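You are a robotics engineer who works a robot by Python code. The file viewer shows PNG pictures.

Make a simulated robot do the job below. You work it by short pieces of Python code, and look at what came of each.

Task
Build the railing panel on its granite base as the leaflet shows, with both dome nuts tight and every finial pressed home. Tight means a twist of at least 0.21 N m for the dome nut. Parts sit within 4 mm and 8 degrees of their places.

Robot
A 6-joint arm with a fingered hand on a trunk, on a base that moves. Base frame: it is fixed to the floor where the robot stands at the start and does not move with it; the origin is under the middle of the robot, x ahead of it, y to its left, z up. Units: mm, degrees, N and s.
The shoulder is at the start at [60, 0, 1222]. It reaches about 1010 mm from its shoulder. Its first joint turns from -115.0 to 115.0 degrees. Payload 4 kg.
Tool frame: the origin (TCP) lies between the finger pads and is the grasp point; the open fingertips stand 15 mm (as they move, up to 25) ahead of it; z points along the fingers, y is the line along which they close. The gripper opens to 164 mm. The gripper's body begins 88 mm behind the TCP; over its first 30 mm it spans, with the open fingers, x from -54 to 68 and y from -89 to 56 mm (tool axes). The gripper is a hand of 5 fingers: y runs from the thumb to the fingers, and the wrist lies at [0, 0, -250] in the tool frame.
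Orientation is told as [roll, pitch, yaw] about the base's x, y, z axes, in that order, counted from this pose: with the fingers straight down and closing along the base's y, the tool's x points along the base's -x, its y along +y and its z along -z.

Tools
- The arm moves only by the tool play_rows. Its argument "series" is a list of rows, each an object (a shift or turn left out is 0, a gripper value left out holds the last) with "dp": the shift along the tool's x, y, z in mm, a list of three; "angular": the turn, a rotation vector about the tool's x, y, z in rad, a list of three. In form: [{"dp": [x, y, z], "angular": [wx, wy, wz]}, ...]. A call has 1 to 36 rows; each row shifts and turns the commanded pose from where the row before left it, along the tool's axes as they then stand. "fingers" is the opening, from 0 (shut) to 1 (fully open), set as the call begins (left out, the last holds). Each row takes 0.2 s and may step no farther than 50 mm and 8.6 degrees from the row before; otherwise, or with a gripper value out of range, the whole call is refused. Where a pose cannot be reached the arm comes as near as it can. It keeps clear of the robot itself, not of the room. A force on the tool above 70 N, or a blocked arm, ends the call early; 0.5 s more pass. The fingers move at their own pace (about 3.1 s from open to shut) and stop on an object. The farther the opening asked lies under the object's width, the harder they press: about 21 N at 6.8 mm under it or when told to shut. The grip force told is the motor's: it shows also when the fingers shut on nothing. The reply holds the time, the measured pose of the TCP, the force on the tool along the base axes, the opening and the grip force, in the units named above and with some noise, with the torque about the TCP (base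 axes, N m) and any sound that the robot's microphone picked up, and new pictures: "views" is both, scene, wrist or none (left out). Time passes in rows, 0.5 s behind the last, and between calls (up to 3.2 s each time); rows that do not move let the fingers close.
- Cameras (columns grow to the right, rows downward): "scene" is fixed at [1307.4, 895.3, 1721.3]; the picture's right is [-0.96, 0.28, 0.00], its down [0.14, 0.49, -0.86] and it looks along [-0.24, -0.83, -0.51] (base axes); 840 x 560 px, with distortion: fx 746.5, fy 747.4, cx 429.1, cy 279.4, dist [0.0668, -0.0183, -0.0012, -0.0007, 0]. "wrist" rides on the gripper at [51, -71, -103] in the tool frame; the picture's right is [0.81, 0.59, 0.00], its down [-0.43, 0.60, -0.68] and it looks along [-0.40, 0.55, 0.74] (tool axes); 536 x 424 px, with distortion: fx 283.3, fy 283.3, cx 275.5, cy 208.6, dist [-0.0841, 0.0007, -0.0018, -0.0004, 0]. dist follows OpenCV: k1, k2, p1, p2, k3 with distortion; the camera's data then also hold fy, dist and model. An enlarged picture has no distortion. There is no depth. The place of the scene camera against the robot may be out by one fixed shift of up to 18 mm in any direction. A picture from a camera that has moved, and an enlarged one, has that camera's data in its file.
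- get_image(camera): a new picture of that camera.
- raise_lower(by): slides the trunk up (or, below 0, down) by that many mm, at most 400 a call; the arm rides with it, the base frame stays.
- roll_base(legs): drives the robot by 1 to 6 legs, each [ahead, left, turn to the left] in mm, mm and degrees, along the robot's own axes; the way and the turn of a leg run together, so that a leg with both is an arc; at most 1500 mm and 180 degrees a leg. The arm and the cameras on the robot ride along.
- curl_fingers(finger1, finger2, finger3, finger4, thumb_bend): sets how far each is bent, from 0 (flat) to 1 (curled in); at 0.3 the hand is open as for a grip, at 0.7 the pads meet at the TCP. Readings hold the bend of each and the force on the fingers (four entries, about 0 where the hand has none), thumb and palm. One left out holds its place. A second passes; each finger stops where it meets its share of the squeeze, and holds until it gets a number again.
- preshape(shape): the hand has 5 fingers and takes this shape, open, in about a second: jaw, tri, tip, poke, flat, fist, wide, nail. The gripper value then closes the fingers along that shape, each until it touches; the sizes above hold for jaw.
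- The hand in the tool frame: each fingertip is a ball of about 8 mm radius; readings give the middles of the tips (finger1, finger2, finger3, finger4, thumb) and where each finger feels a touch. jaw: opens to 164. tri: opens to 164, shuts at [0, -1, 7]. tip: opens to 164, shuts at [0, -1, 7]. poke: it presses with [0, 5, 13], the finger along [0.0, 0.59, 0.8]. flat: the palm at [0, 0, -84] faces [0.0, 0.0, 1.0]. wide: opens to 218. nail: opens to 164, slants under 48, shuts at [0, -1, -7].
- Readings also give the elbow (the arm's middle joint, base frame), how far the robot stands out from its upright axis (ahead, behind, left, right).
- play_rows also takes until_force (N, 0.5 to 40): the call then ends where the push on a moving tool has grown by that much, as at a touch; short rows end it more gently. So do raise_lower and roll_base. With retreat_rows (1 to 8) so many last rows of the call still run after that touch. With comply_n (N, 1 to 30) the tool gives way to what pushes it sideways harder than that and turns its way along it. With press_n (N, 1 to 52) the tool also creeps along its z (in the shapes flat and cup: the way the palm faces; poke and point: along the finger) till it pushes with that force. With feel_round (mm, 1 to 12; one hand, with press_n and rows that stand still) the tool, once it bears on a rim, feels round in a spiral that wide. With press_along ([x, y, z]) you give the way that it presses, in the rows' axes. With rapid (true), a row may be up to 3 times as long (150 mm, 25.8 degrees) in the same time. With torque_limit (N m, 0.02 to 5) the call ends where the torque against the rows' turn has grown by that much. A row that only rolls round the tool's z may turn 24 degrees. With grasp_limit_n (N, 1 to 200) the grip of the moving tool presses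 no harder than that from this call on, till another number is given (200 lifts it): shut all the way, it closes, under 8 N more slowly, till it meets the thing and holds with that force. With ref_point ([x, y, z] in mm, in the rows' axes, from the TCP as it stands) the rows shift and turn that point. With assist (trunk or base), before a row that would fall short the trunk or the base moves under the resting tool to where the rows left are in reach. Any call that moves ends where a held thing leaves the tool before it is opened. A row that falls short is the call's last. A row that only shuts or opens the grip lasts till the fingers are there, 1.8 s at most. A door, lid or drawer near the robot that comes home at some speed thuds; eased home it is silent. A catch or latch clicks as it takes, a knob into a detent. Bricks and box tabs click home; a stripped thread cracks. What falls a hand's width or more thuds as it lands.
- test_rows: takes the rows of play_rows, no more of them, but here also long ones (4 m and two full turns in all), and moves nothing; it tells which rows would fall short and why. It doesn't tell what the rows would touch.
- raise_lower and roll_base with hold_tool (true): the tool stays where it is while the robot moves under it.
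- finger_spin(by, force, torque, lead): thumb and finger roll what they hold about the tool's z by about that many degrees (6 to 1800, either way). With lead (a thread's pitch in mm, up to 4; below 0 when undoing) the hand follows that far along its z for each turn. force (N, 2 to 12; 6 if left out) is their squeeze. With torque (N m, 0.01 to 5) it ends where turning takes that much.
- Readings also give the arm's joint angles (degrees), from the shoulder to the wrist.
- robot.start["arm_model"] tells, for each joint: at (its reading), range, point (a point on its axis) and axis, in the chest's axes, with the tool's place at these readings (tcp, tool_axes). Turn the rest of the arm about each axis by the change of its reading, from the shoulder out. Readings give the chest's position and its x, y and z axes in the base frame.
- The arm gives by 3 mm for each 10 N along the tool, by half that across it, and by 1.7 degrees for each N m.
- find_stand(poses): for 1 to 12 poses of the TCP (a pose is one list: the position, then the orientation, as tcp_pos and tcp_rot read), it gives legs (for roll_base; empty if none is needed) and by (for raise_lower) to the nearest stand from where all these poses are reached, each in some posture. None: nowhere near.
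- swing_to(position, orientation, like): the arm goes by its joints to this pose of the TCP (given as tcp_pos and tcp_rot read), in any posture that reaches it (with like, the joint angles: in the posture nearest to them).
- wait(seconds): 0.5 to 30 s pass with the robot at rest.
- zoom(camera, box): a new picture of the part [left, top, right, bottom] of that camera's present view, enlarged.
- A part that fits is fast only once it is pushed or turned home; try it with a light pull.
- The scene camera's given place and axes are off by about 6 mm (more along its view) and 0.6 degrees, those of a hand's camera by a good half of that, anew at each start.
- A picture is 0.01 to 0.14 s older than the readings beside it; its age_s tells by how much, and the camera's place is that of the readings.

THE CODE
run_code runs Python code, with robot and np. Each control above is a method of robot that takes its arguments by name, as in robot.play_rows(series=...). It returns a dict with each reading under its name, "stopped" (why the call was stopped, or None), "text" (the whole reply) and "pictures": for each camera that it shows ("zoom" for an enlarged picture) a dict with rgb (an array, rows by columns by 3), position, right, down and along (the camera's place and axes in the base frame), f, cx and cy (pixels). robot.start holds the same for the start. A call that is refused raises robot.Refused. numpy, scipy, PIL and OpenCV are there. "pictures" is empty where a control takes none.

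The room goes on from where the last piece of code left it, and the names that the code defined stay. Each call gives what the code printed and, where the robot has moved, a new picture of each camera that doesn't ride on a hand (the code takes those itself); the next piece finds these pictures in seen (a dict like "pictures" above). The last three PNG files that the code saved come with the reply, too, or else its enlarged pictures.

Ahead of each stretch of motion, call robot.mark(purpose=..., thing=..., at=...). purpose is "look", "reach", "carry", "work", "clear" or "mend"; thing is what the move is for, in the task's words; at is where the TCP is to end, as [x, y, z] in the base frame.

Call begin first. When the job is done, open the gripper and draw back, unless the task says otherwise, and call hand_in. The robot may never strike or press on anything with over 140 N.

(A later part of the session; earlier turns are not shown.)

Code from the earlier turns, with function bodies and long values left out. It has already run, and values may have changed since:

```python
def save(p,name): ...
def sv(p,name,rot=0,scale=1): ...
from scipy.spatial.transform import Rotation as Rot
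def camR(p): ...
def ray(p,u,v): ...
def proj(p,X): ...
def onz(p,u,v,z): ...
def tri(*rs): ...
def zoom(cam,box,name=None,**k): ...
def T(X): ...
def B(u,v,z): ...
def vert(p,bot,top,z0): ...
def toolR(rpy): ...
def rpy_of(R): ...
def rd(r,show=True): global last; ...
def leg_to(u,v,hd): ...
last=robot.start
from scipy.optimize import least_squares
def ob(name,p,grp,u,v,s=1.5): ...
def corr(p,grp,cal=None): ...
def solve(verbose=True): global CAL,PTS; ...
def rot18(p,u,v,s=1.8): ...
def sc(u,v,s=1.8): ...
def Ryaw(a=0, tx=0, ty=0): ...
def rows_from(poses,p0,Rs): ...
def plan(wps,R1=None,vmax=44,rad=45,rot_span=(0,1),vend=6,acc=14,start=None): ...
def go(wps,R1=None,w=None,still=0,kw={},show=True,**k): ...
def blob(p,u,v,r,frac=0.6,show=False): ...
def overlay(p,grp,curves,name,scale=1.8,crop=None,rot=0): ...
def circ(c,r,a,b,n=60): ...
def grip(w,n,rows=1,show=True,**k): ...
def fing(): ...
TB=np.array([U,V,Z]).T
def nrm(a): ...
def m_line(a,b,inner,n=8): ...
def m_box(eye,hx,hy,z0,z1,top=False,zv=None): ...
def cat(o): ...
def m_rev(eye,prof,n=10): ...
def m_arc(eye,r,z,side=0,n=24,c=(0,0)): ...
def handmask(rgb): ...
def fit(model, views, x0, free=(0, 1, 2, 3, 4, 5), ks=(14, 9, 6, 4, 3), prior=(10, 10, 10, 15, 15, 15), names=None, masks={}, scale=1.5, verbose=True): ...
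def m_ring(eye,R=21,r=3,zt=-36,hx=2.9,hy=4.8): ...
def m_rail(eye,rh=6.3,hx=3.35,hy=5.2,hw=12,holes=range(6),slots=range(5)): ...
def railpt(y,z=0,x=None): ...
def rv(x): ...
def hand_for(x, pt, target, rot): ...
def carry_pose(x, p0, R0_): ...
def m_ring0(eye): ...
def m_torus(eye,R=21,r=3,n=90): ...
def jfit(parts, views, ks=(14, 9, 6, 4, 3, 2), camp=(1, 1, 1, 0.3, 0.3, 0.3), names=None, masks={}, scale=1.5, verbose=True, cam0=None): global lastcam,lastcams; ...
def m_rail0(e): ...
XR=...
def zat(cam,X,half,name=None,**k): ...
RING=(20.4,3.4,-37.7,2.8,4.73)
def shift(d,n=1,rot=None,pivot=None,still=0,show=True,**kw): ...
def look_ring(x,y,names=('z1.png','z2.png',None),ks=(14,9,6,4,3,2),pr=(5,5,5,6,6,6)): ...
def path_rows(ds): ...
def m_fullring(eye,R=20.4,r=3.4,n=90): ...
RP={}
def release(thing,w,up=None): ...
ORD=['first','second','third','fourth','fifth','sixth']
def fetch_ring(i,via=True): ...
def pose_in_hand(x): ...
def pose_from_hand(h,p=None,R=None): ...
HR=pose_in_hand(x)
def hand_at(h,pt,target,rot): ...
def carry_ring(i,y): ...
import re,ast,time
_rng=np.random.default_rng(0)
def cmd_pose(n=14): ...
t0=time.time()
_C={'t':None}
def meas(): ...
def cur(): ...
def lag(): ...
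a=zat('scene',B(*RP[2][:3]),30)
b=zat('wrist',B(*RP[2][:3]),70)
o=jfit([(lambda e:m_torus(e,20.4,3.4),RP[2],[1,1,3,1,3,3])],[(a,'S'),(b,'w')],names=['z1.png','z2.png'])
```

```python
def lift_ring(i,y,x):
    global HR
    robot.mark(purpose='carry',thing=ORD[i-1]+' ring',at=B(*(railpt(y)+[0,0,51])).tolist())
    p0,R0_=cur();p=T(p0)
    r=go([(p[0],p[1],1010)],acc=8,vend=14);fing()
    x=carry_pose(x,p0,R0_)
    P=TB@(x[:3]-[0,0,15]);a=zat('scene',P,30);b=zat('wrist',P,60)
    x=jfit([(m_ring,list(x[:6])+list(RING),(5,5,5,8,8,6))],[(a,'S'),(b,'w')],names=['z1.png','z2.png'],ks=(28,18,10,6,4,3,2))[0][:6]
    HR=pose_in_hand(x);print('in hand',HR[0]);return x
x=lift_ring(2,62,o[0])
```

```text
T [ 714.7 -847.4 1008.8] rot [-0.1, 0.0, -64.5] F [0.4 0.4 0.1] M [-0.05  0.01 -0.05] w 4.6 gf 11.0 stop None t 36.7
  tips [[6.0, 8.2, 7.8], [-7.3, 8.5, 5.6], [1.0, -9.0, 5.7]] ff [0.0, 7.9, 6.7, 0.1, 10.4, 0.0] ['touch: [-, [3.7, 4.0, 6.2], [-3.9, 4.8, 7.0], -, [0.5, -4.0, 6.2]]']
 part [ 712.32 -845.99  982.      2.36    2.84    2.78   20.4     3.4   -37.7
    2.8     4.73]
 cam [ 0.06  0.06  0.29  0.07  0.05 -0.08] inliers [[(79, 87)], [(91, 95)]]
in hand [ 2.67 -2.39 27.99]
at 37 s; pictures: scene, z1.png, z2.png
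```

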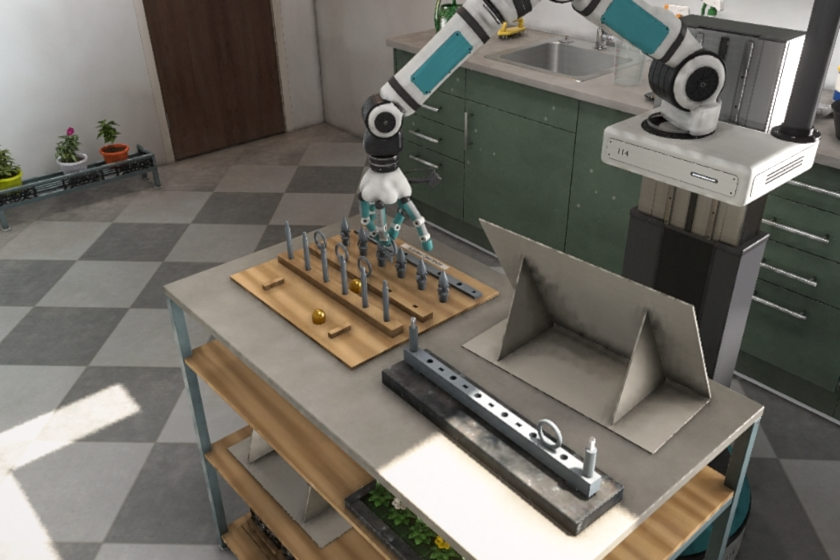

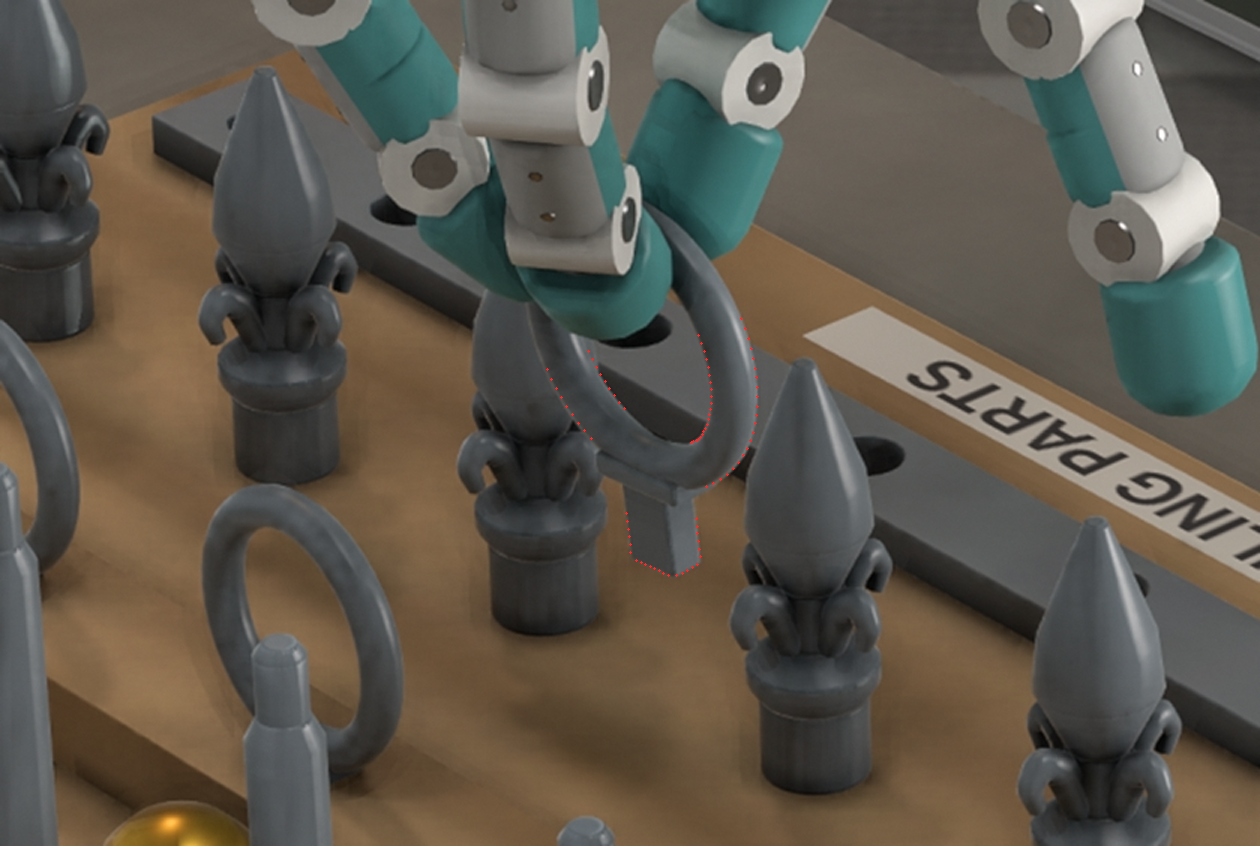

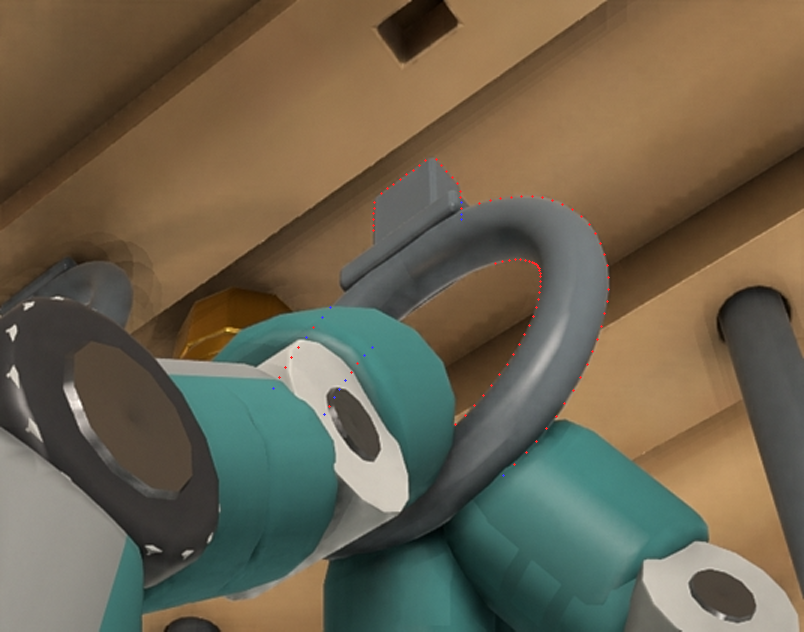

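```python
def pose_in_hand(x):
    p,R=meas();return R.T@(TB@x[:3]-p),R.T@TB@rv(x[3:6])
def pose_from_hand(h,p=None,R=None):
    if p is None:p,R=meas()
    return np.r_[T(p+R@h[0]),np.degrees(Rot.from_matrix(TB.T@R@h[1]).as_rotvec())]
HR=pose_in_hand(x)
def carry_ring(y,wps=None):
    tp,Rt=hand_at(HR,(0,0,RING[2]),railpt(y,4.5),[0,0,-1.7]);p=T(cur()[0])
    r=go(wps or [(p[0]+8,p[1]+5,1062),(830,-742,1062),(tp[0],tp[1],1055),tp],Rt,rad=[45,90,45],rot_span=(.1,.85),acc=12,vend=5,still=1);fing();lag()
    assert not r['stopped']
    return look_ring(pose_from_hand(HR),y,ks=(20,14,9,6,4,3,2),pr=(5,5,5,8,8,6))
x,e=carry_ring(62)
```

```text
T [ 860.9 -341.9  985.1] rot [2.7, -2.0, -69.1] F [-1.1  0.3  0. ] M [ 0.01 -0.02  0.03] w 5.3 gf 10.9 stop None t 41.4
  tips [[6.3, 7.2, 5.9], [-5.4, 8.3, 6.1], [0.3, -9.2, 5.8]] ff [0.1, 7.0, 4.6, 0.0, 11.7, 0.0] ['touch: [-, [5.4, 2.3, 6.9], [-6.2, 2.0, 7.7], -, [-0.5, -3.7, 6.0]]']
  measured - commanded [0.1 1.2 1. ]
 part [ 858.76 -341.49  955.88   -0.51    2.29   -1.95   20.4     3.4   -37.7
    2.8     4.73]
 cam [ 0.85  0.63  0.61  0.23 -0.12  0.16] inliers [[(76, 81), (133, 143)], [(84, 94), (59, 69)], [(85, 96), (108, 147)]]
tenon - slot [-2.81  1.22  3.95] lean [-0.5  2.3 -2. ]
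at 41 s; pictures: scene, z1.png, z2.png
```

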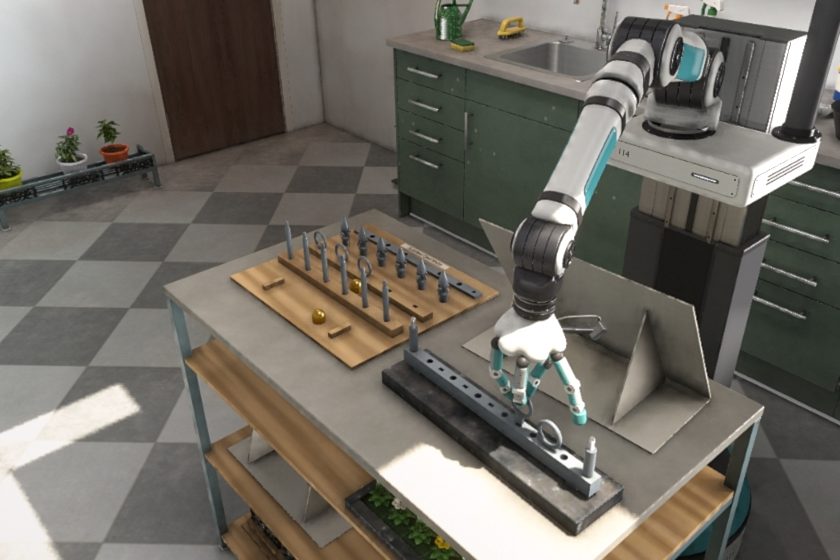

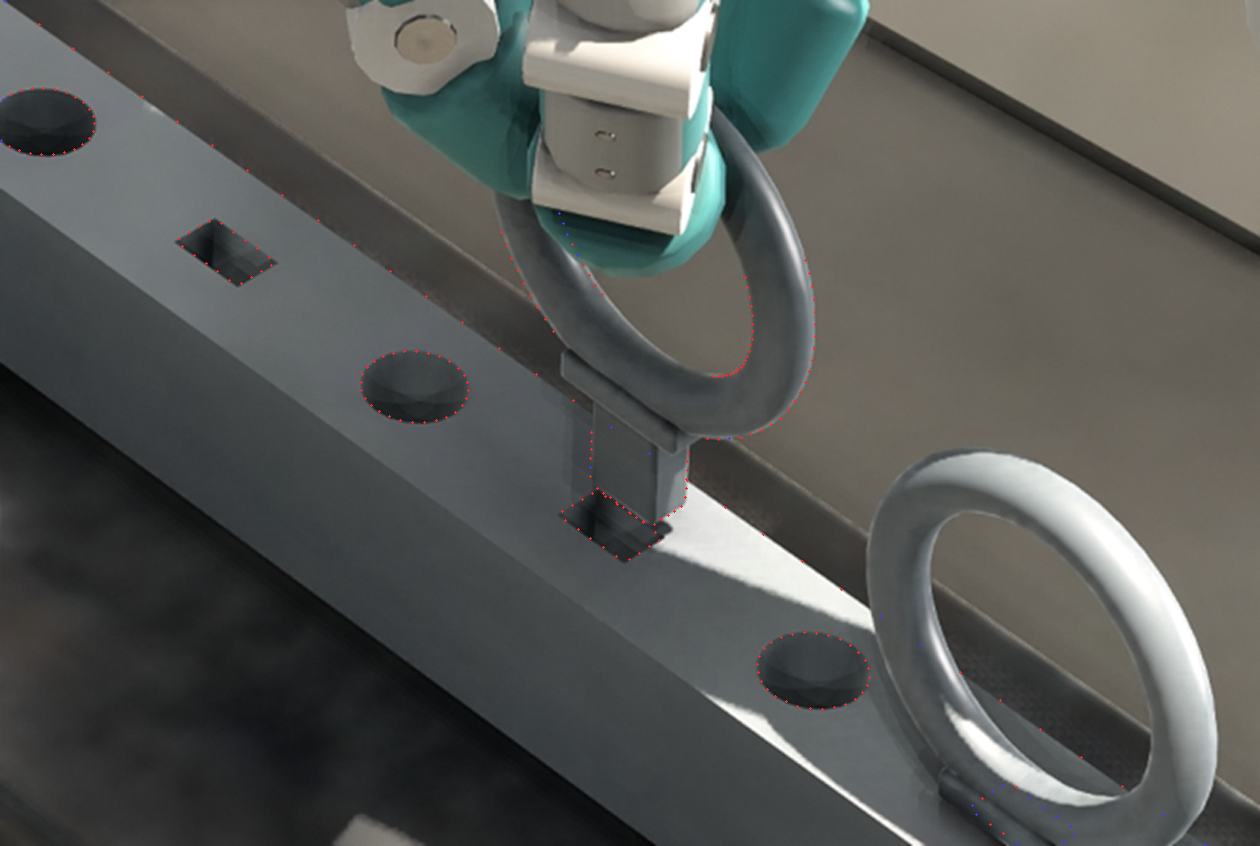

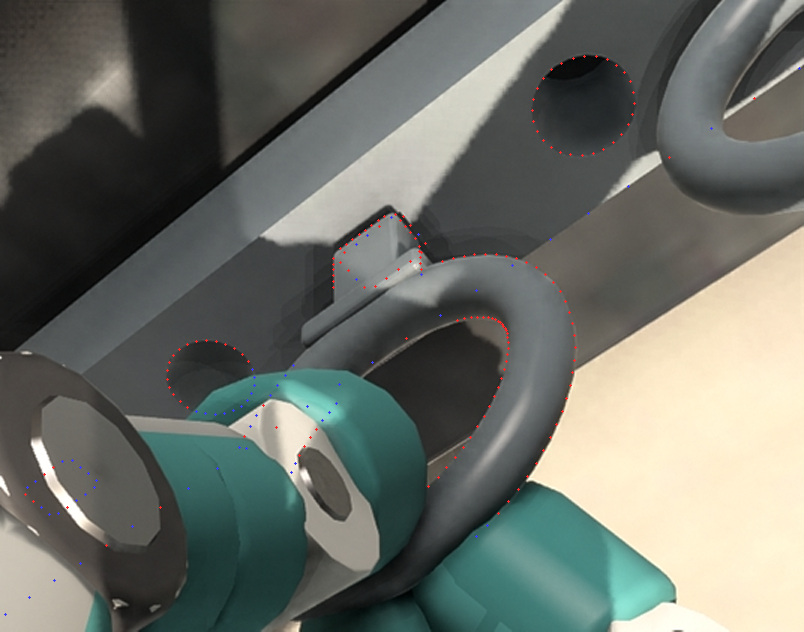

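```python
def seat_ring(x,e,y,tol=.65):
    for k in range(3):
        if max(abs(e[0]),abs(e[1]))<tol: break
        p0,R0_=cur();big=max(abs(x[3]),abs(x[4]),abs(x[5]+1.7))>3
        shift([-e[0],-e[1],min(0,2.0-e[2])],2,rot=(np.array([0,0,-1.7])-x[3:6]) if big else None,pivot=railpt(y)+e);lag()
        x,e=look_ring(carry_pose(x,p0,R0_),y)
    else: return x,e
    p0,R0_=cur();D=e[2]+13.7+1.3;n=int(np.ceil((D-1.2)/2.5))
    ds=[(-e[0],-e[1],-min(1.2,e[2]*.6))]+[(-e[0],-e[1],-1.2-(D-1.2)*i/n) for i in range(1,n+1)]
    r=rd(robot.play_rows(series=path_rows(ds),until_force=3));fing()
    x=carry_pose(x,p0,R0_);x[2]=max(x[2],railpt(y)[2]+24)
    P=TB@(x[:3]-[0,0,10]);a=zat('scene',P,30);b=zat('wrist',P,60);c=zat('wrist',P,150)
    x=jfit([(lambda e:m_torus(e,20.4,3.4),x[:6],(3,3,5,1,3,3)),(m_rail,XR,[])],[(a,'S'),(b,'w'),(c,'w')],names=['z1.png','z2.png',None])[0]
    print('ring centre - slot',(x[:3]-railpt(y)).round(2));return x,x[:3]-railpt(y)
x,e=seat_ring(x,e,62)
```

```text
T [ 863.1 -344.   980.9] rot [2.7, -2.0, -69.1] F [-0.2  1.1 -0.3] M [ 0.04 -0.02  0.01] w 3.7 gf 10.6 stop None t 42.0
  measured - commanded [-0.6  0.5 -1.1]
 part [ 861.36 -342.44  953.49    1.44    2.18   -2.12   20.4     3.4   -37.7
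    2.8     4.73]
 cam [ 1.22 -0.34  0.35  0.08 -0.05  0.06] inliers [[(75, 81), (142, 147)], [(84, 93), (61, 79)], [(85, 95), (122, 161)]]
tenon - slot [-0.11  1.55  1.57] lean [ 1.4  2.2 -2.1]
T [ 862.7 -344.6  983. ] rot [2.7, -2.0, -69.1] F [-0.   0.2 -0.7] M [ 0.   -0.02 -0.01] w 3.7 gf 10.4 stop None t 42.7
  measured - commanded [-1.   1.4  0.8]
 part [ 862.05 -343.82  953.85    1.76    2.09   -2.16   20.4     3.4   -37.7
    2.8     4.73]
 cam [ 0.53  0.2   0.68  0.1  -0.09 -0.1 ] inliers [[(78, 81), (136, 148)], [(85, 92), (63, 70)], [(88, 99), (117, 147)]]
tenon - slot [0.64 0.38 1.93] lean [ 1.8  2.1 -2.2]
T [ 864.3 -347.   966.3] rot [2.7, -2.0, -69.1] F [-0.3  1.3  2.1] M [-0.03 -0.01  0.02] w 3.7 gf 10.6 stop stopped in row 8: the force on the tool changed by as much as was asked; the commanded pose now lies on the row's line, as far along as the tool got t 45.3
  tips [[6.3, 7.2, 5.9], [-7.0, 8.1, 6.8], [0.7, -9.6, 7.5]] ff [0.0, 7.2, 5.1, 0.1, 12.2, 0.0] ['touch: [-, [6.0, 1.8, 7.4], [-5.7, 2.5, 8.5], -, [0.6, -3.8, 5.7]]', "stopped in row 8: the force on the tool changed by as much as was asked; the commanded pose now lies on the row's line, as far along as the tool got"]
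 part [ 861.46 -344.61  938.87    1.69    1.97   -1.93]
 cam [ 0.24 -0.29 -1.63  0.14  0.04  0.35] inliers [[(53, 61), (128, 139)], [(64, 71), (44, 55)], [(69, 73), (87, 126)]]
ring centre - slot [ 1.4  -1.59 24.62]
at 45 s; pictures: scene, z1.png, z2.png
```

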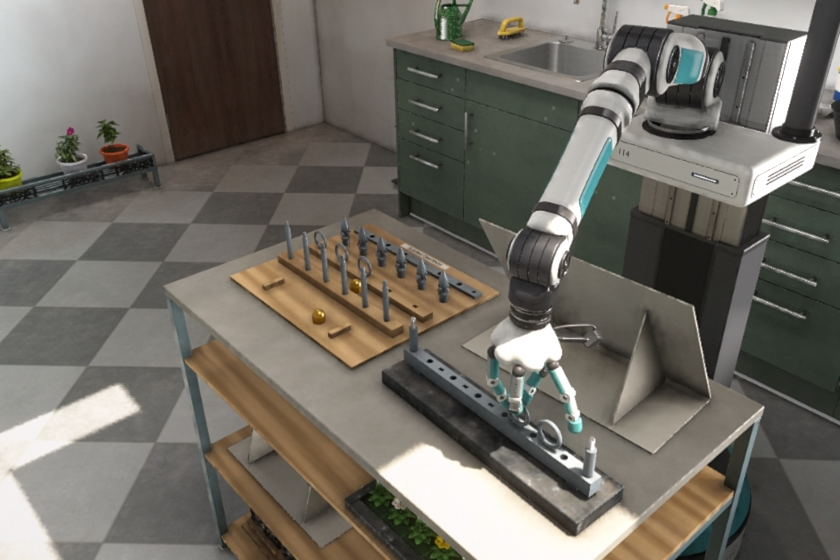

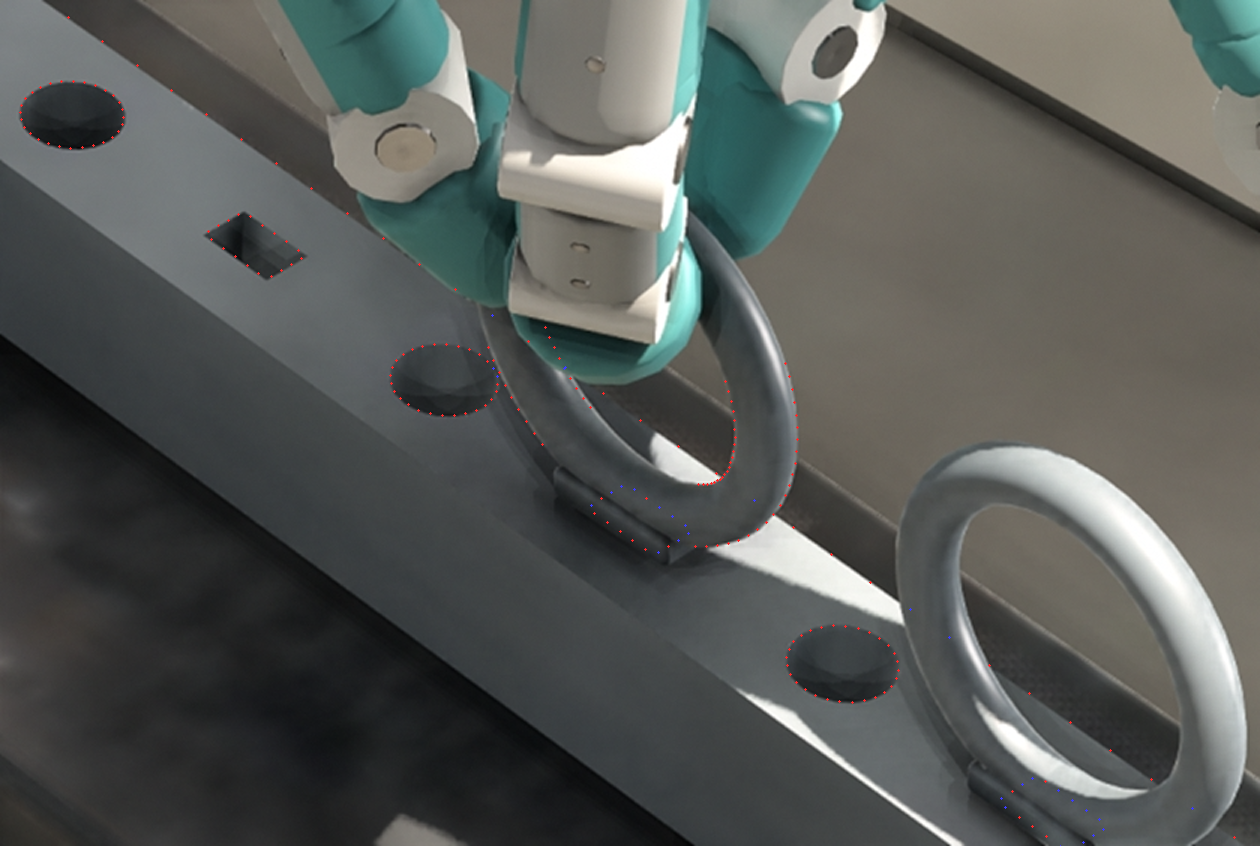

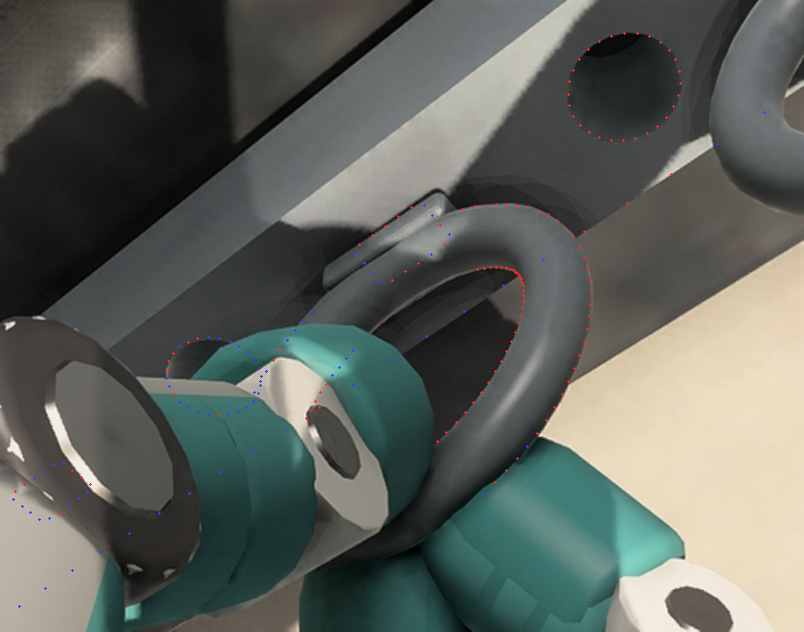

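```python
def hand_true():
    # TCP as the hand camera's last fit puts it
    q=lastcams[-1];w0=dict(q);p,R=meas()
    return T(p+camR(q).T@lastcam[:3]+camR(q).T@np.cross(-np.radians(lastcam[3:]),camR(q)@(p-q['position'])))
def fetch_ring(i,wps=None):
    g=RP[i];tp=np.array([g[0]+1.0,g[1]+.4,925.3]);p=T(cur()[0])
    robot.mark(purpose='reach',thing=ORD[i-1]+' ring',at=B(*tp).tolist())
    r=go(wps or [(p[0],p[1],1030),(815,-745,1030),(tp[0],tp[1],1025),tp],Ryaw(.2),rad=[45,90,55],rot_span=(.05,.6),vend=5,acc=12);lag()
    assert not r['stopped']
    a=zat('scene',B(*g[:3]),30);b=zat('wrist',B(*g[:3]),70)
    o=jfit([(lambda e:m_torus(e,20.4,3.4),g,[.3,.3,.3,0,.5,1])],[(a,'S'),(b,'w')],camp=(1.5,1.5,1.5,.15,.15,.15),ks=(20,14,9,6,4,3,2))
    d=hand_true()-tp;print('hand - aim',d.round(1))
    if abs(d[0])>1.6 or abs(d[1])>2.5 or abs(d[2])>1.5: shift(-d*.8,1)
    r=grip(0,11);fing()
    assert r['width']>2.5 and r['finger forces'][4]>3
    return o[0]
release('second ring',22)
x=fetch_ring(3)
x=lift_ring(3,0,x)
```

```text
T [ 864.3 -347.   965.9] rot [2.7, -2.0, -69.1] F [ 0.4 -0.1 -0.3] M [-0.03  0.06 -0.02] w 22.0 gf 0.0 stop None t 47.0
T [ 715.3 -934.2  925.6] rot [0.0, 0.1, -64.7] F [-0.2  0.5  0. ] M [-0.01 -0.03  0.03] w 21.9 gf 0.1 stop None t 52.5
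  measured - commanded [ 1.  -0.6  0.2]
 part [ 713.49 -934.07  896.6     0.     -0.11    0.31]
 cam [-2.08  0.53  1.48  0.    0.07  0.02] inliers [[(54, 54)], [(69, 72)]]
hand - aim [ 0.6 -3.1 -0.4]
T [ 714.8 -930.4  926. ] rot [0.0, 0.1, -64.7] F [-0.6  0.5 -0.7] M [0.01 0.03 0.  ] w 21.9 gf 0.1 stop None t 52.9
T [ 714.8 -930.7  926.1] rot [0.0, 0.1, -64.7] F [-0.5 -0.5 -0.1] M [-0.02 -0.    0.01] w 3.1 gf 11.0 stop None t 54.2
  tips [[5.6, 8.6, 7.0], [-5.5, 9.2, 8.2], [0.3, -10.3, 7.1]] ff [0.0, 4.7, 6.4, 0.1, 7.5, 0.0] ['touch: [-, [4.3, 4.2, 7.9], [-4.2, 3.4, 7.5], -, [0.2, -4.3, 6.5]]']
T [ 714.1 -931.4 1010.3] rot [0.0, 0.1, -64.7] F [-0.2  0.9 -0.6] M [-0.01  0.    0.01] w 3.3 gf 11.2 stop None t 55.9
  tips [[7.2, 9.6, 5.4], [-5.3, 7.7, 6.7], [-0.3, -8.0, 6.8]] ff [0.0, 6.3, 8.6, 0.0, 10.6, 0.0] ['touch: [-, [3.7, 6.0, 7.7], [-3.8, 3.6, 6.9], -, [0.5, -4.3, 7.1]]']
 part [ 712.34 -932.17  982.49    0.12    0.54   -2.49   20.4     3.4   -37.7
    2.8     4.73]
 cam [ 0.15  0.48  0.61 -0.03 -0.02 -0.07] inliers [[(78, 87)], [(79, 83)]]
in hand [-0.83 -1.71 27.81]
at 56 s; pictures: scene, z1.png, z2.png
```

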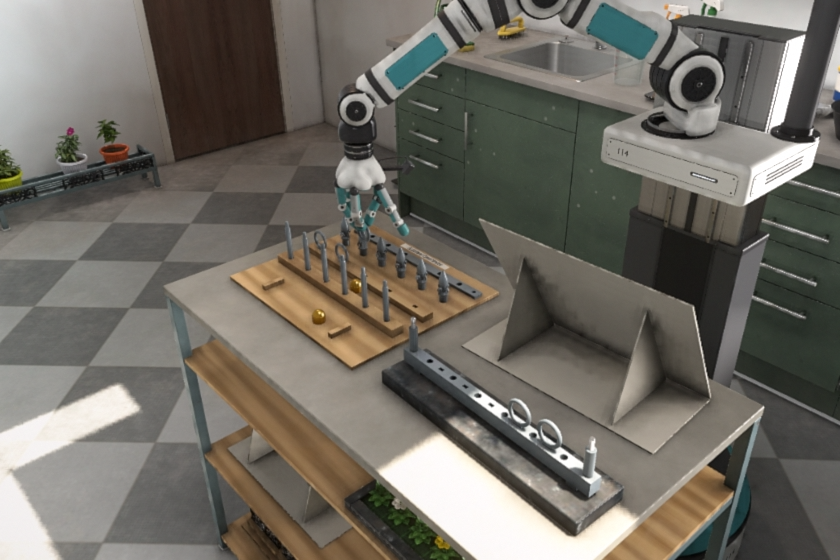

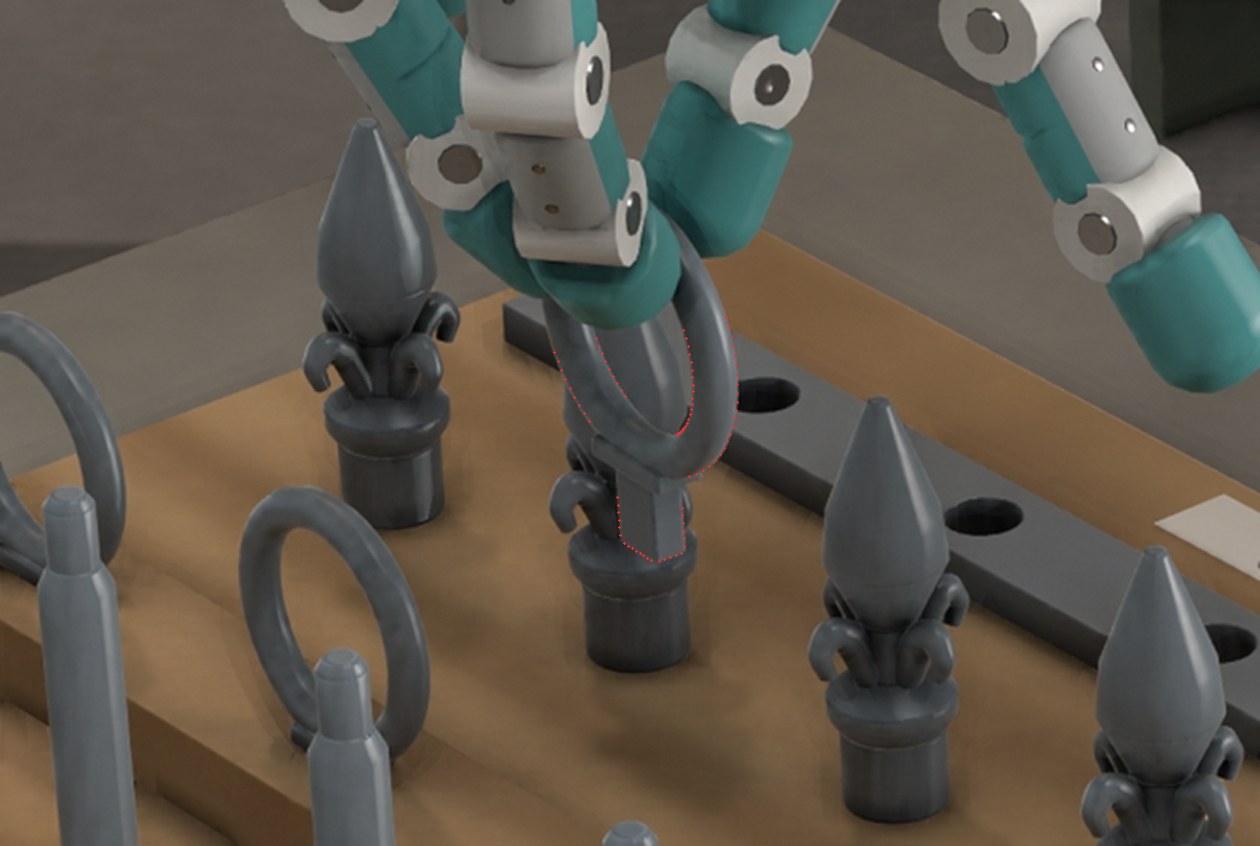

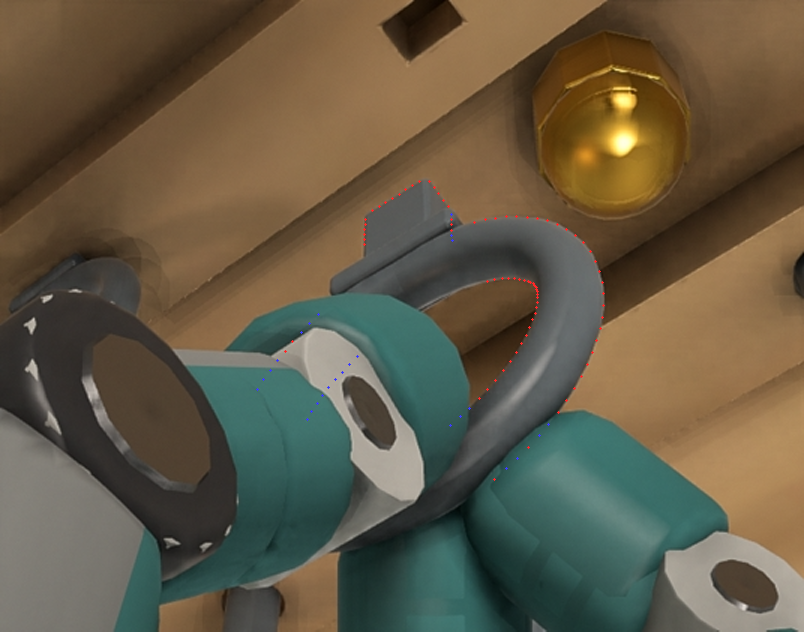

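```python
N2w=zat('wrist',B(754,-918,870),45);N2cam=lastcam.copy()
def carry_ring(y,wps=None,bias=(.6,-.8,0)):
    tp,Rt=hand_at(HR,(0,0,RING[2]),railpt(y,4.0)+bias,[0,0,-1.7]);p=T(cur()[0])
    r=go(wps or [(p[0]+8,p[1]+5,1062),(830,-742,1062),(tp[0],tp[1],1055),tp],Rt,rad=[45,90,45],rot_span=(.1,.85),acc=12,vend=5,still=1);fing();lag()
    assert not r['stopped']
    return look_ring(pose_from_hand(HR),y,ks=(20,14,9,6,4,3,2),pr=(5,5,5,8,8,6))
x,e=carry_ring(0)
x,e=seat_ring(x,e,0,tol=1.0)
```

```text
T [ 861.3 -404.5  983.5] rot [0.7, 0.0, -63.7] F [-0.7 -0.9  0. ] M [ 0.02  0.   -0.02] w 3.4 gf 10.8 stop None t 60.5
  tips [[6.6, 7.5, 5.3], [-5.3, 7.7, 6.7], [-0.3, -8.0, 6.8]] ff [0.0, 5.8, 9.5, 0.0, 11.3, 0.1] ['touch: [-, [3.7, 4.9, 8.1], [-4.3, 3.8, 7.2], -, [-1.6, -3.2, 7.0]]']
  measured - commanded [ 1.2  0.4 -0.6]
 part [ 858.66 -407.28  954.98   -2.3     0.23   -4.33   20.4     3.4   -37.7
    2.8     4.73]
 cam [ 1.79 -1.02  0.22  0.29 -0.05 -0.07] inliers [[(69, 80), (131, 153)], [(74, 79), (68, 79)], [(72, 82), (129, 151)]]
tenon - slot [ 0.22 -3.8   3.01] lean [-2.3  0.2 -4.3]
T [ 859.1 -401.3  982.6] rot [0.7, 0.0, -63.7] F [-0.3  0.7  0.1] M [ 0.04  0.01 -0.01] w 3.4 gf 11.6 stop None t 61.2
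  measured - commanded [-0.8 -0.4 -0.7]
 part [ 857.86 -403.48  954.29   -2.35    0.45   -4.22   20.4     3.4   -37.7
    2.8     4.73]
 cam [ 0.75 -0.57 -0.07  0.14  0.01 -0.04] inliers [[(72, 83), (129, 151)], [(76, 81), (57, 72)], [(72, 82), (134, 163)]]
tenon - slot [-0.73 -0.02  2.32] lean [-2.4  0.5 -4.2]
T [ 860.9 -400.3  966.7] rot [0.7, 0.0, -63.7] F [ 0.1 -0.6  0.6] M [0.01 0.03 0.  ] w 3.3 gf 11.1 stop stopped in row 8: the force on the tool changed by as much as was asked; the commanded pose now lies on the row's line, as far along as the tool got t 63.6
  tips [[5.7, 8.4, 6.0], [-6.0, 7.0, 7.1], [-0.3, -8.0, 6.8]] ff [0.1, 5.9, 10.3, 0.1, 11.7, 0.1] ['touch: [-, [4.0, 5.1, 7.6], [-4.4, 3.9, 6.6], -, [-0.1, -3.2, 7.4]]', "stopped in row 8: the force on the tool changed by as much as was asked; the commanded pose now lies on the row's line, as far along as the tool got"]
 part [ 858.91 -403.69  938.61   -2.34    0.4    -3.72]
 cam [ 0.17  0.05 -0.44  0.15  0.01  0.02] inliers [[(49, 57), (121, 146)], [(52, 63), (37, 47)], [(59, 63), (97, 121)]]
ring centre - slot [ 0.67  1.3  24.31]
at 64 s; pictures: scene, z1.png, z2.png
```

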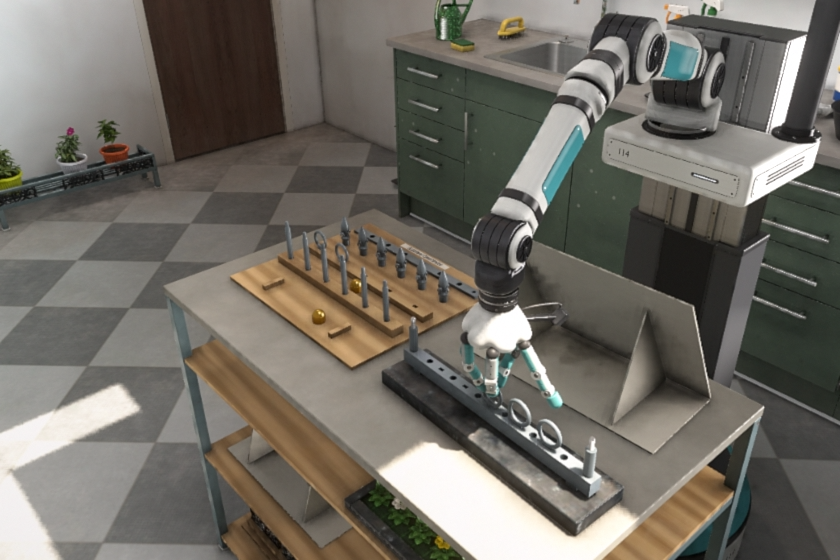

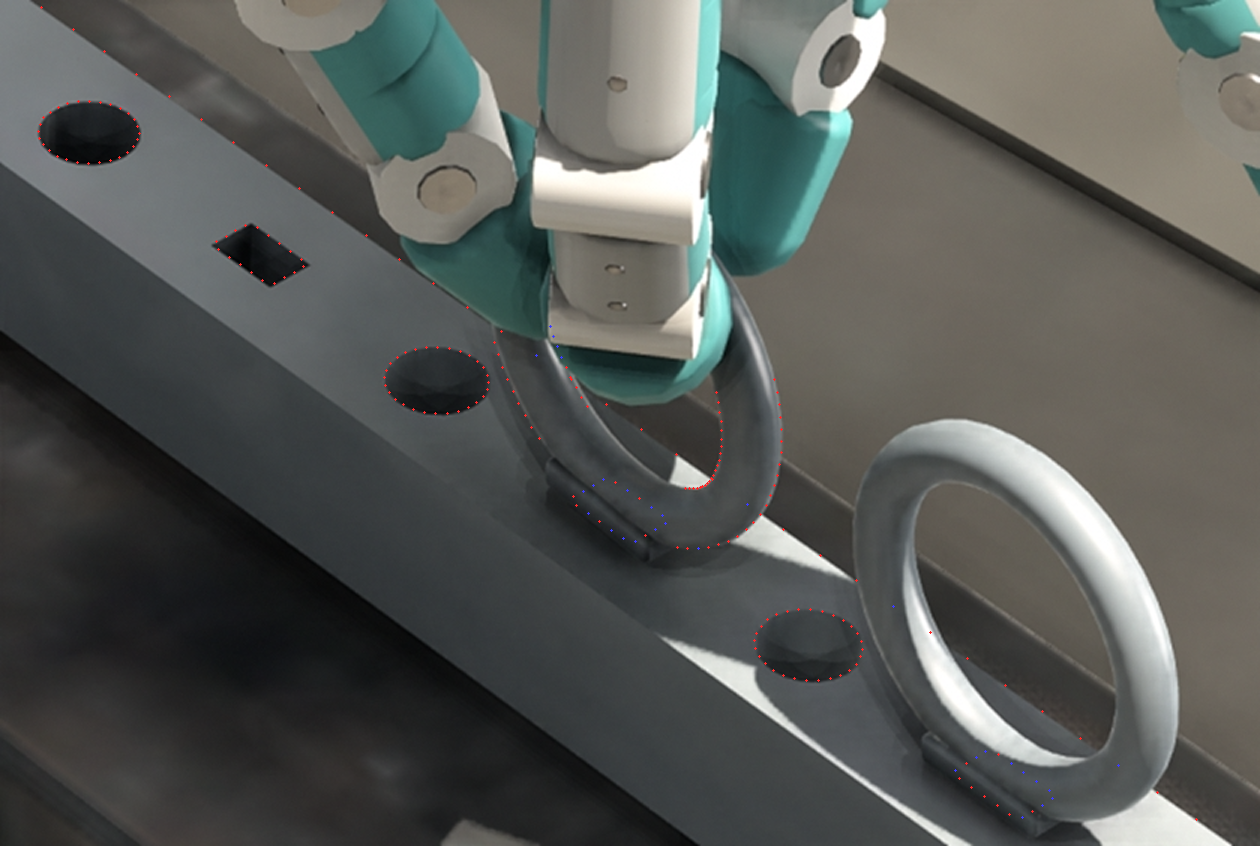

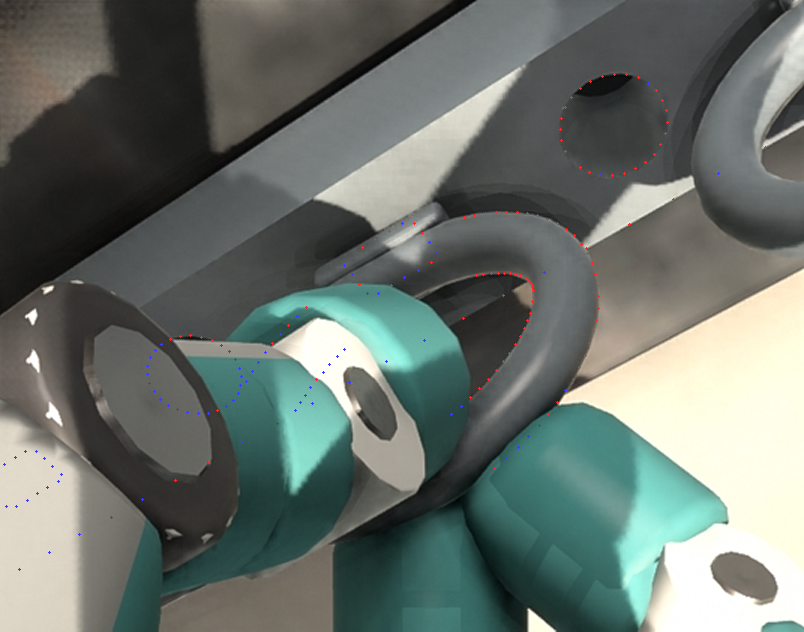

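```python
def roll_to(v,u=121,**k):
    lg=leg_to(u,v,last['robot x, y, heading'][2]);r=rd(robot.roll_base(legs=[lg],**k))
    print('  base',T(list(r['robot x, y, heading'][:2])+[0])[:2].round(1),r['robot x, y, heading'][2]);return r
def fetch_ring(i,wps=None,rad=[45,90,55]):
    g=RP[i];tp=np.array([g[0]+1.0,g[1]+1.2,925.3]);p=T(cur()[0])
    robot.mark(purpose='reach',thing=ORD[i-1]+' ring',at=B(*tp).tolist())
    r=go((wps+[(tp[0],tp[1],1025),tp]) if wps else [(p[0],p[1],1030),(815,-745,1030),(tp[0],tp[1],1025),tp],Ryaw(.2),rad=rad,rot_span=(.05,.6),vend=5,acc=12);lag()
    assert not r['stopped']
    a=zat('scene',B(*g[:3]),30);b=zat('wrist',B(*g[:3]),70)
    o=jfit([(lambda e:m_torus(e,20.4,3.4),g,[.3,.3,.3,0,.5,1])],[(a,'S'),(b,'w')],camp=(1.5,1.5,1.5,.15,.15,.15),ks=(20,14,9,6,4,3,2))
    d=hand_true()-(tp-[0,1.2,0]);print('hand - aim',d.round(1))
    if abs(d[0])>1.6 or abs(d[1])>2.5 or abs(d[2])>1.5: shift(-d*.7,1)
    r=grip(0,11);fing()
    assert r['width']>2.5 and r['finger forces'][4]>3
    return o[0]
release('third ring',22)
robot.mark(purpose='reach',thing='fourth ring',at=B(RP[4][0],RP[4][1],925).tolist())
p=T(cur()[0]);r=go([(p[0],p[1],1030)],vend=14)
r=roll_to(-715)
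x=fetch_ring(4,[(815,-745,1030)],[90,55])
x=lift_ring(4,-62,x)
```

```text
T [ 860.9 -400.2  966.4] rot [0.7, 0.0, -63.7] F [-0.1 -0.2  0.5] M [-0.01 -0.02  0.  ] w 22.2 gf 0.1 stop None t 65.3
T [ 860.  -401.5 1030.9] rot [0.7, 0.0, -63.7] F [-0.   0.2 -0.5] M [-0.    0.02  0.  ] w 22.2 gf 0.0 stop None t 66.6
T [ 860.1 -570.6 1030.7] rot [0.7, -0.1, -63.7] F [-0.4  0.1  0.2] M [-0.04 -0.01 -0.01] w 22.2 gf 0.0 stop None t 68.2
  base [ 116.9 -710.2] 25.2
T [  712.9 -1017.    926.5] rot [0.0, -0.2, -64.7] F [-1.5 -0.1  1.1] M [0.02 0.01 0.  ] w 22.2 gf 0.0 stop None t 72.3
  measured - commanded [-1.2  1.1  0.6]
 part [  713.63 -1019.4    896.59     0.      -0.09     0.31]
 cam [-1.12 -1.23  0.85 -0.04  0.04  0.  ] inliers [[(57, 57)], [(63, 69)]]
hand - aim [-2.8  1.7 -0.3]
T [  715.1 -1018.8   925.9] rot [0.0, -0.1, -64.7] F [-0.  -0.1  1.2] M [0.01 0.02 0.  ] w 22.2 gf 0.0 stop None t 72.8
T [  715.5 -1018.6   925.5] rot [0.0, -0.1, -64.7] F [ 0.3  0.4 -0.3] M [ 0.03 -0.01  0.01] w 2.7 gf 11.0 stop None t 74.3
  tips [[4.7, 8.5, 7.4], [-5.0, 8.0, 6.6], [-0.2, -10.0, 6.8]] ff [0.1, 6.4, 6.6, 0.0, 11.0, 0.0] ['touch: [-, [4.5, 3.1, 8.2], [-4.4, 3.1, 7.7], -, [-0.1, -4.4, 7.5]]']
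T [  716.8 -1019.2  1010.2] rot [0.0, -0.2, -64.7] F [-1.1  0.2  0. ] M [-0.01 -0.   -0.01] w 3.4 gf 11.0 stop None t 76.0
  tips [[4.7, 8.5, 7.4], [-6.8, 7.9, 5.6], [-0.2, -10.0, 6.8]] ff [0.0, 5.6, 5.8, 0.1, 11.6, 0.0] ['touch: [-, [5.1, 1.6, 8.3], [-4.8, 1.6, 7.8], -, [-0.3, -4.7, 6.6]]']
 part [  714.07 -1017.87   981.44     0.37     1.77    -0.9     20.4      3.4
   -37.7      2.8      4.73]
 cam [-0.07  0.64  0.31  0.01 -0.09 -0.21] inliers [[(74, 84)], [(85, 91)]]
in hand [ 1.42 -2.73 28.76]
at 76 s; pictures: scene, z1.png, z2.png
```

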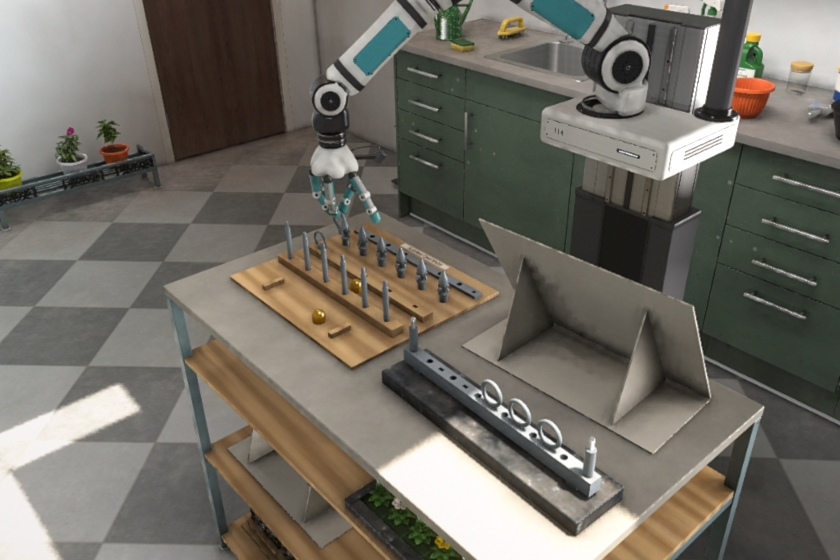

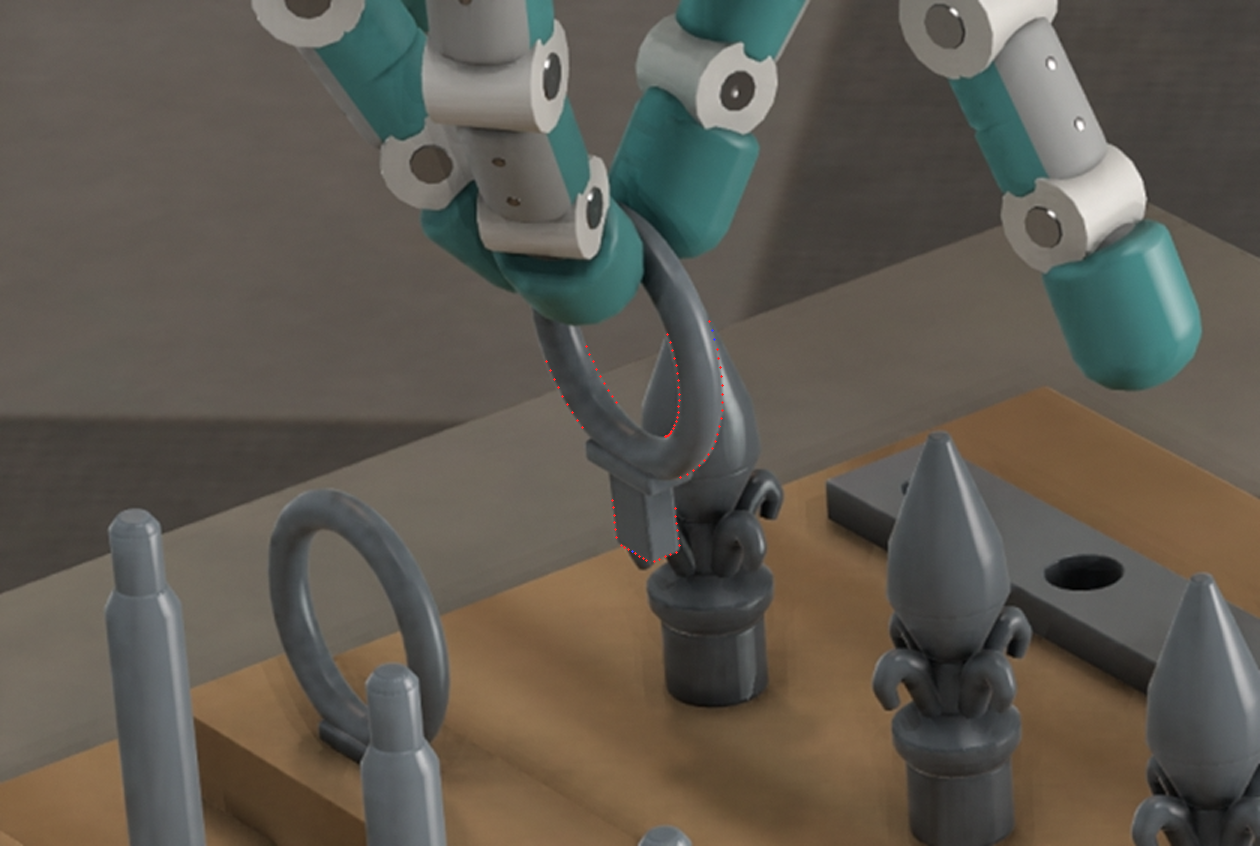

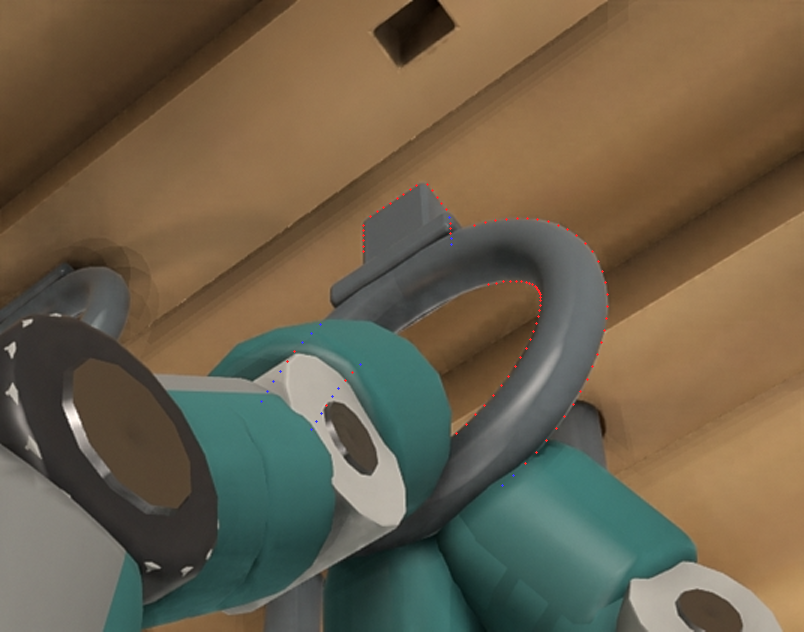

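```python
x,e=carry_ring(-62,bias=(.6,0,0))
x,e=seat_ring(x,e,-62,tol=1.0)
```

```text
T [ 858.3 -469.4  985. ] rot [1.5, -0.8, -65.4] F [ 0.2 -0.1  0. ] M [-0.    0.01  0.  ] w 4.0 gf 10.8 stop None t 80.9
  tips [[6.7, 7.8, 6.4], [-6.0, 8.5, 7.4], [-0.6, -9.0, 5.6]] ff [0.1, 6.2, 6.3, 0.0, 13.0, 0.0] ['touch: [-, [6.2, 2.1, 8.1], [-5.1, 1.4, 7.6], -, [0.4, -4.4, 7.6]]']
  measured - commanded [-0.7 -1.3  0.2]
 part [ 856.37 -467.03  955.23    1.35    3.87   -0.64   20.4     3.4   -37.7
    2.8     4.73]
 cam [ 0.92 -0.02 -0.78  0.09 -0.13 -0.02] inliers [[(73, 83), (115, 156)], [(75, 88), (70, 72)], [(86, 93), (118, 130)]]
tenon - slot [-2.58  0.83  3.29] lean [ 1.3  3.9 -0.6]
T [ 857.2 -468.   984.3] rot [5.7, -1.9, -66.5] F [-0.1 -0.4 -0.4] M [ 0.04 -0.02 -0.02] w 4.0 gf 11.2 stop None t 81.8
  measured - commanded [ 0.2 -0.4  0.6]
 part [ 856.27 -466.42  954.5     0.22    0.61   -1.45   20.4     3.4   -37.7
    2.8     4.73]
 cam [ 0.86 -0.97 -0.69  0.02  0.07  0.09] inliers [[(75, 83), (107, 148)], [(76, 90), (73, 77)], [(86, 93), (115, 138)]]
tenon - slot [-0.55  0.7   2.46] lean [ 0.2  0.6 -1.5]
T [ 856.8 -468.4  967.9] rot [5.8, -1.9, -66.4] F [0.  0.1 3. ] M [0.02 0.   0.01] w 3.6 gf 10.2 stop None t 83.9
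  tips [[5.8, 9.1, 7.4], [-6.0, 8.5, 7.4], [-0.6, -9.0, 5.6]] ff [0.0, 6.3, 7.2, 0.1, 13.0, 0.0] ['touch: [-, [5.7, 2.8, 6.9], [-5.4, 2.7, 7.5], -, [0.3, -3.7, 6.7]]']
 part [ 856.84 -467.03  938.28    0.5     0.05   -2.15]
 cam [-0.48 -0.22 -0.16 -0.01 -0.02  0.03] inliers [[(44, 58), (112, 150)], [(57, 66), (49, 58)], [(61, 67), (89, 118)]]
ring centre - slot [ 0.42 -0.06 23.94]
at 84 s; pictures: scene, z1.png, z2.png
```

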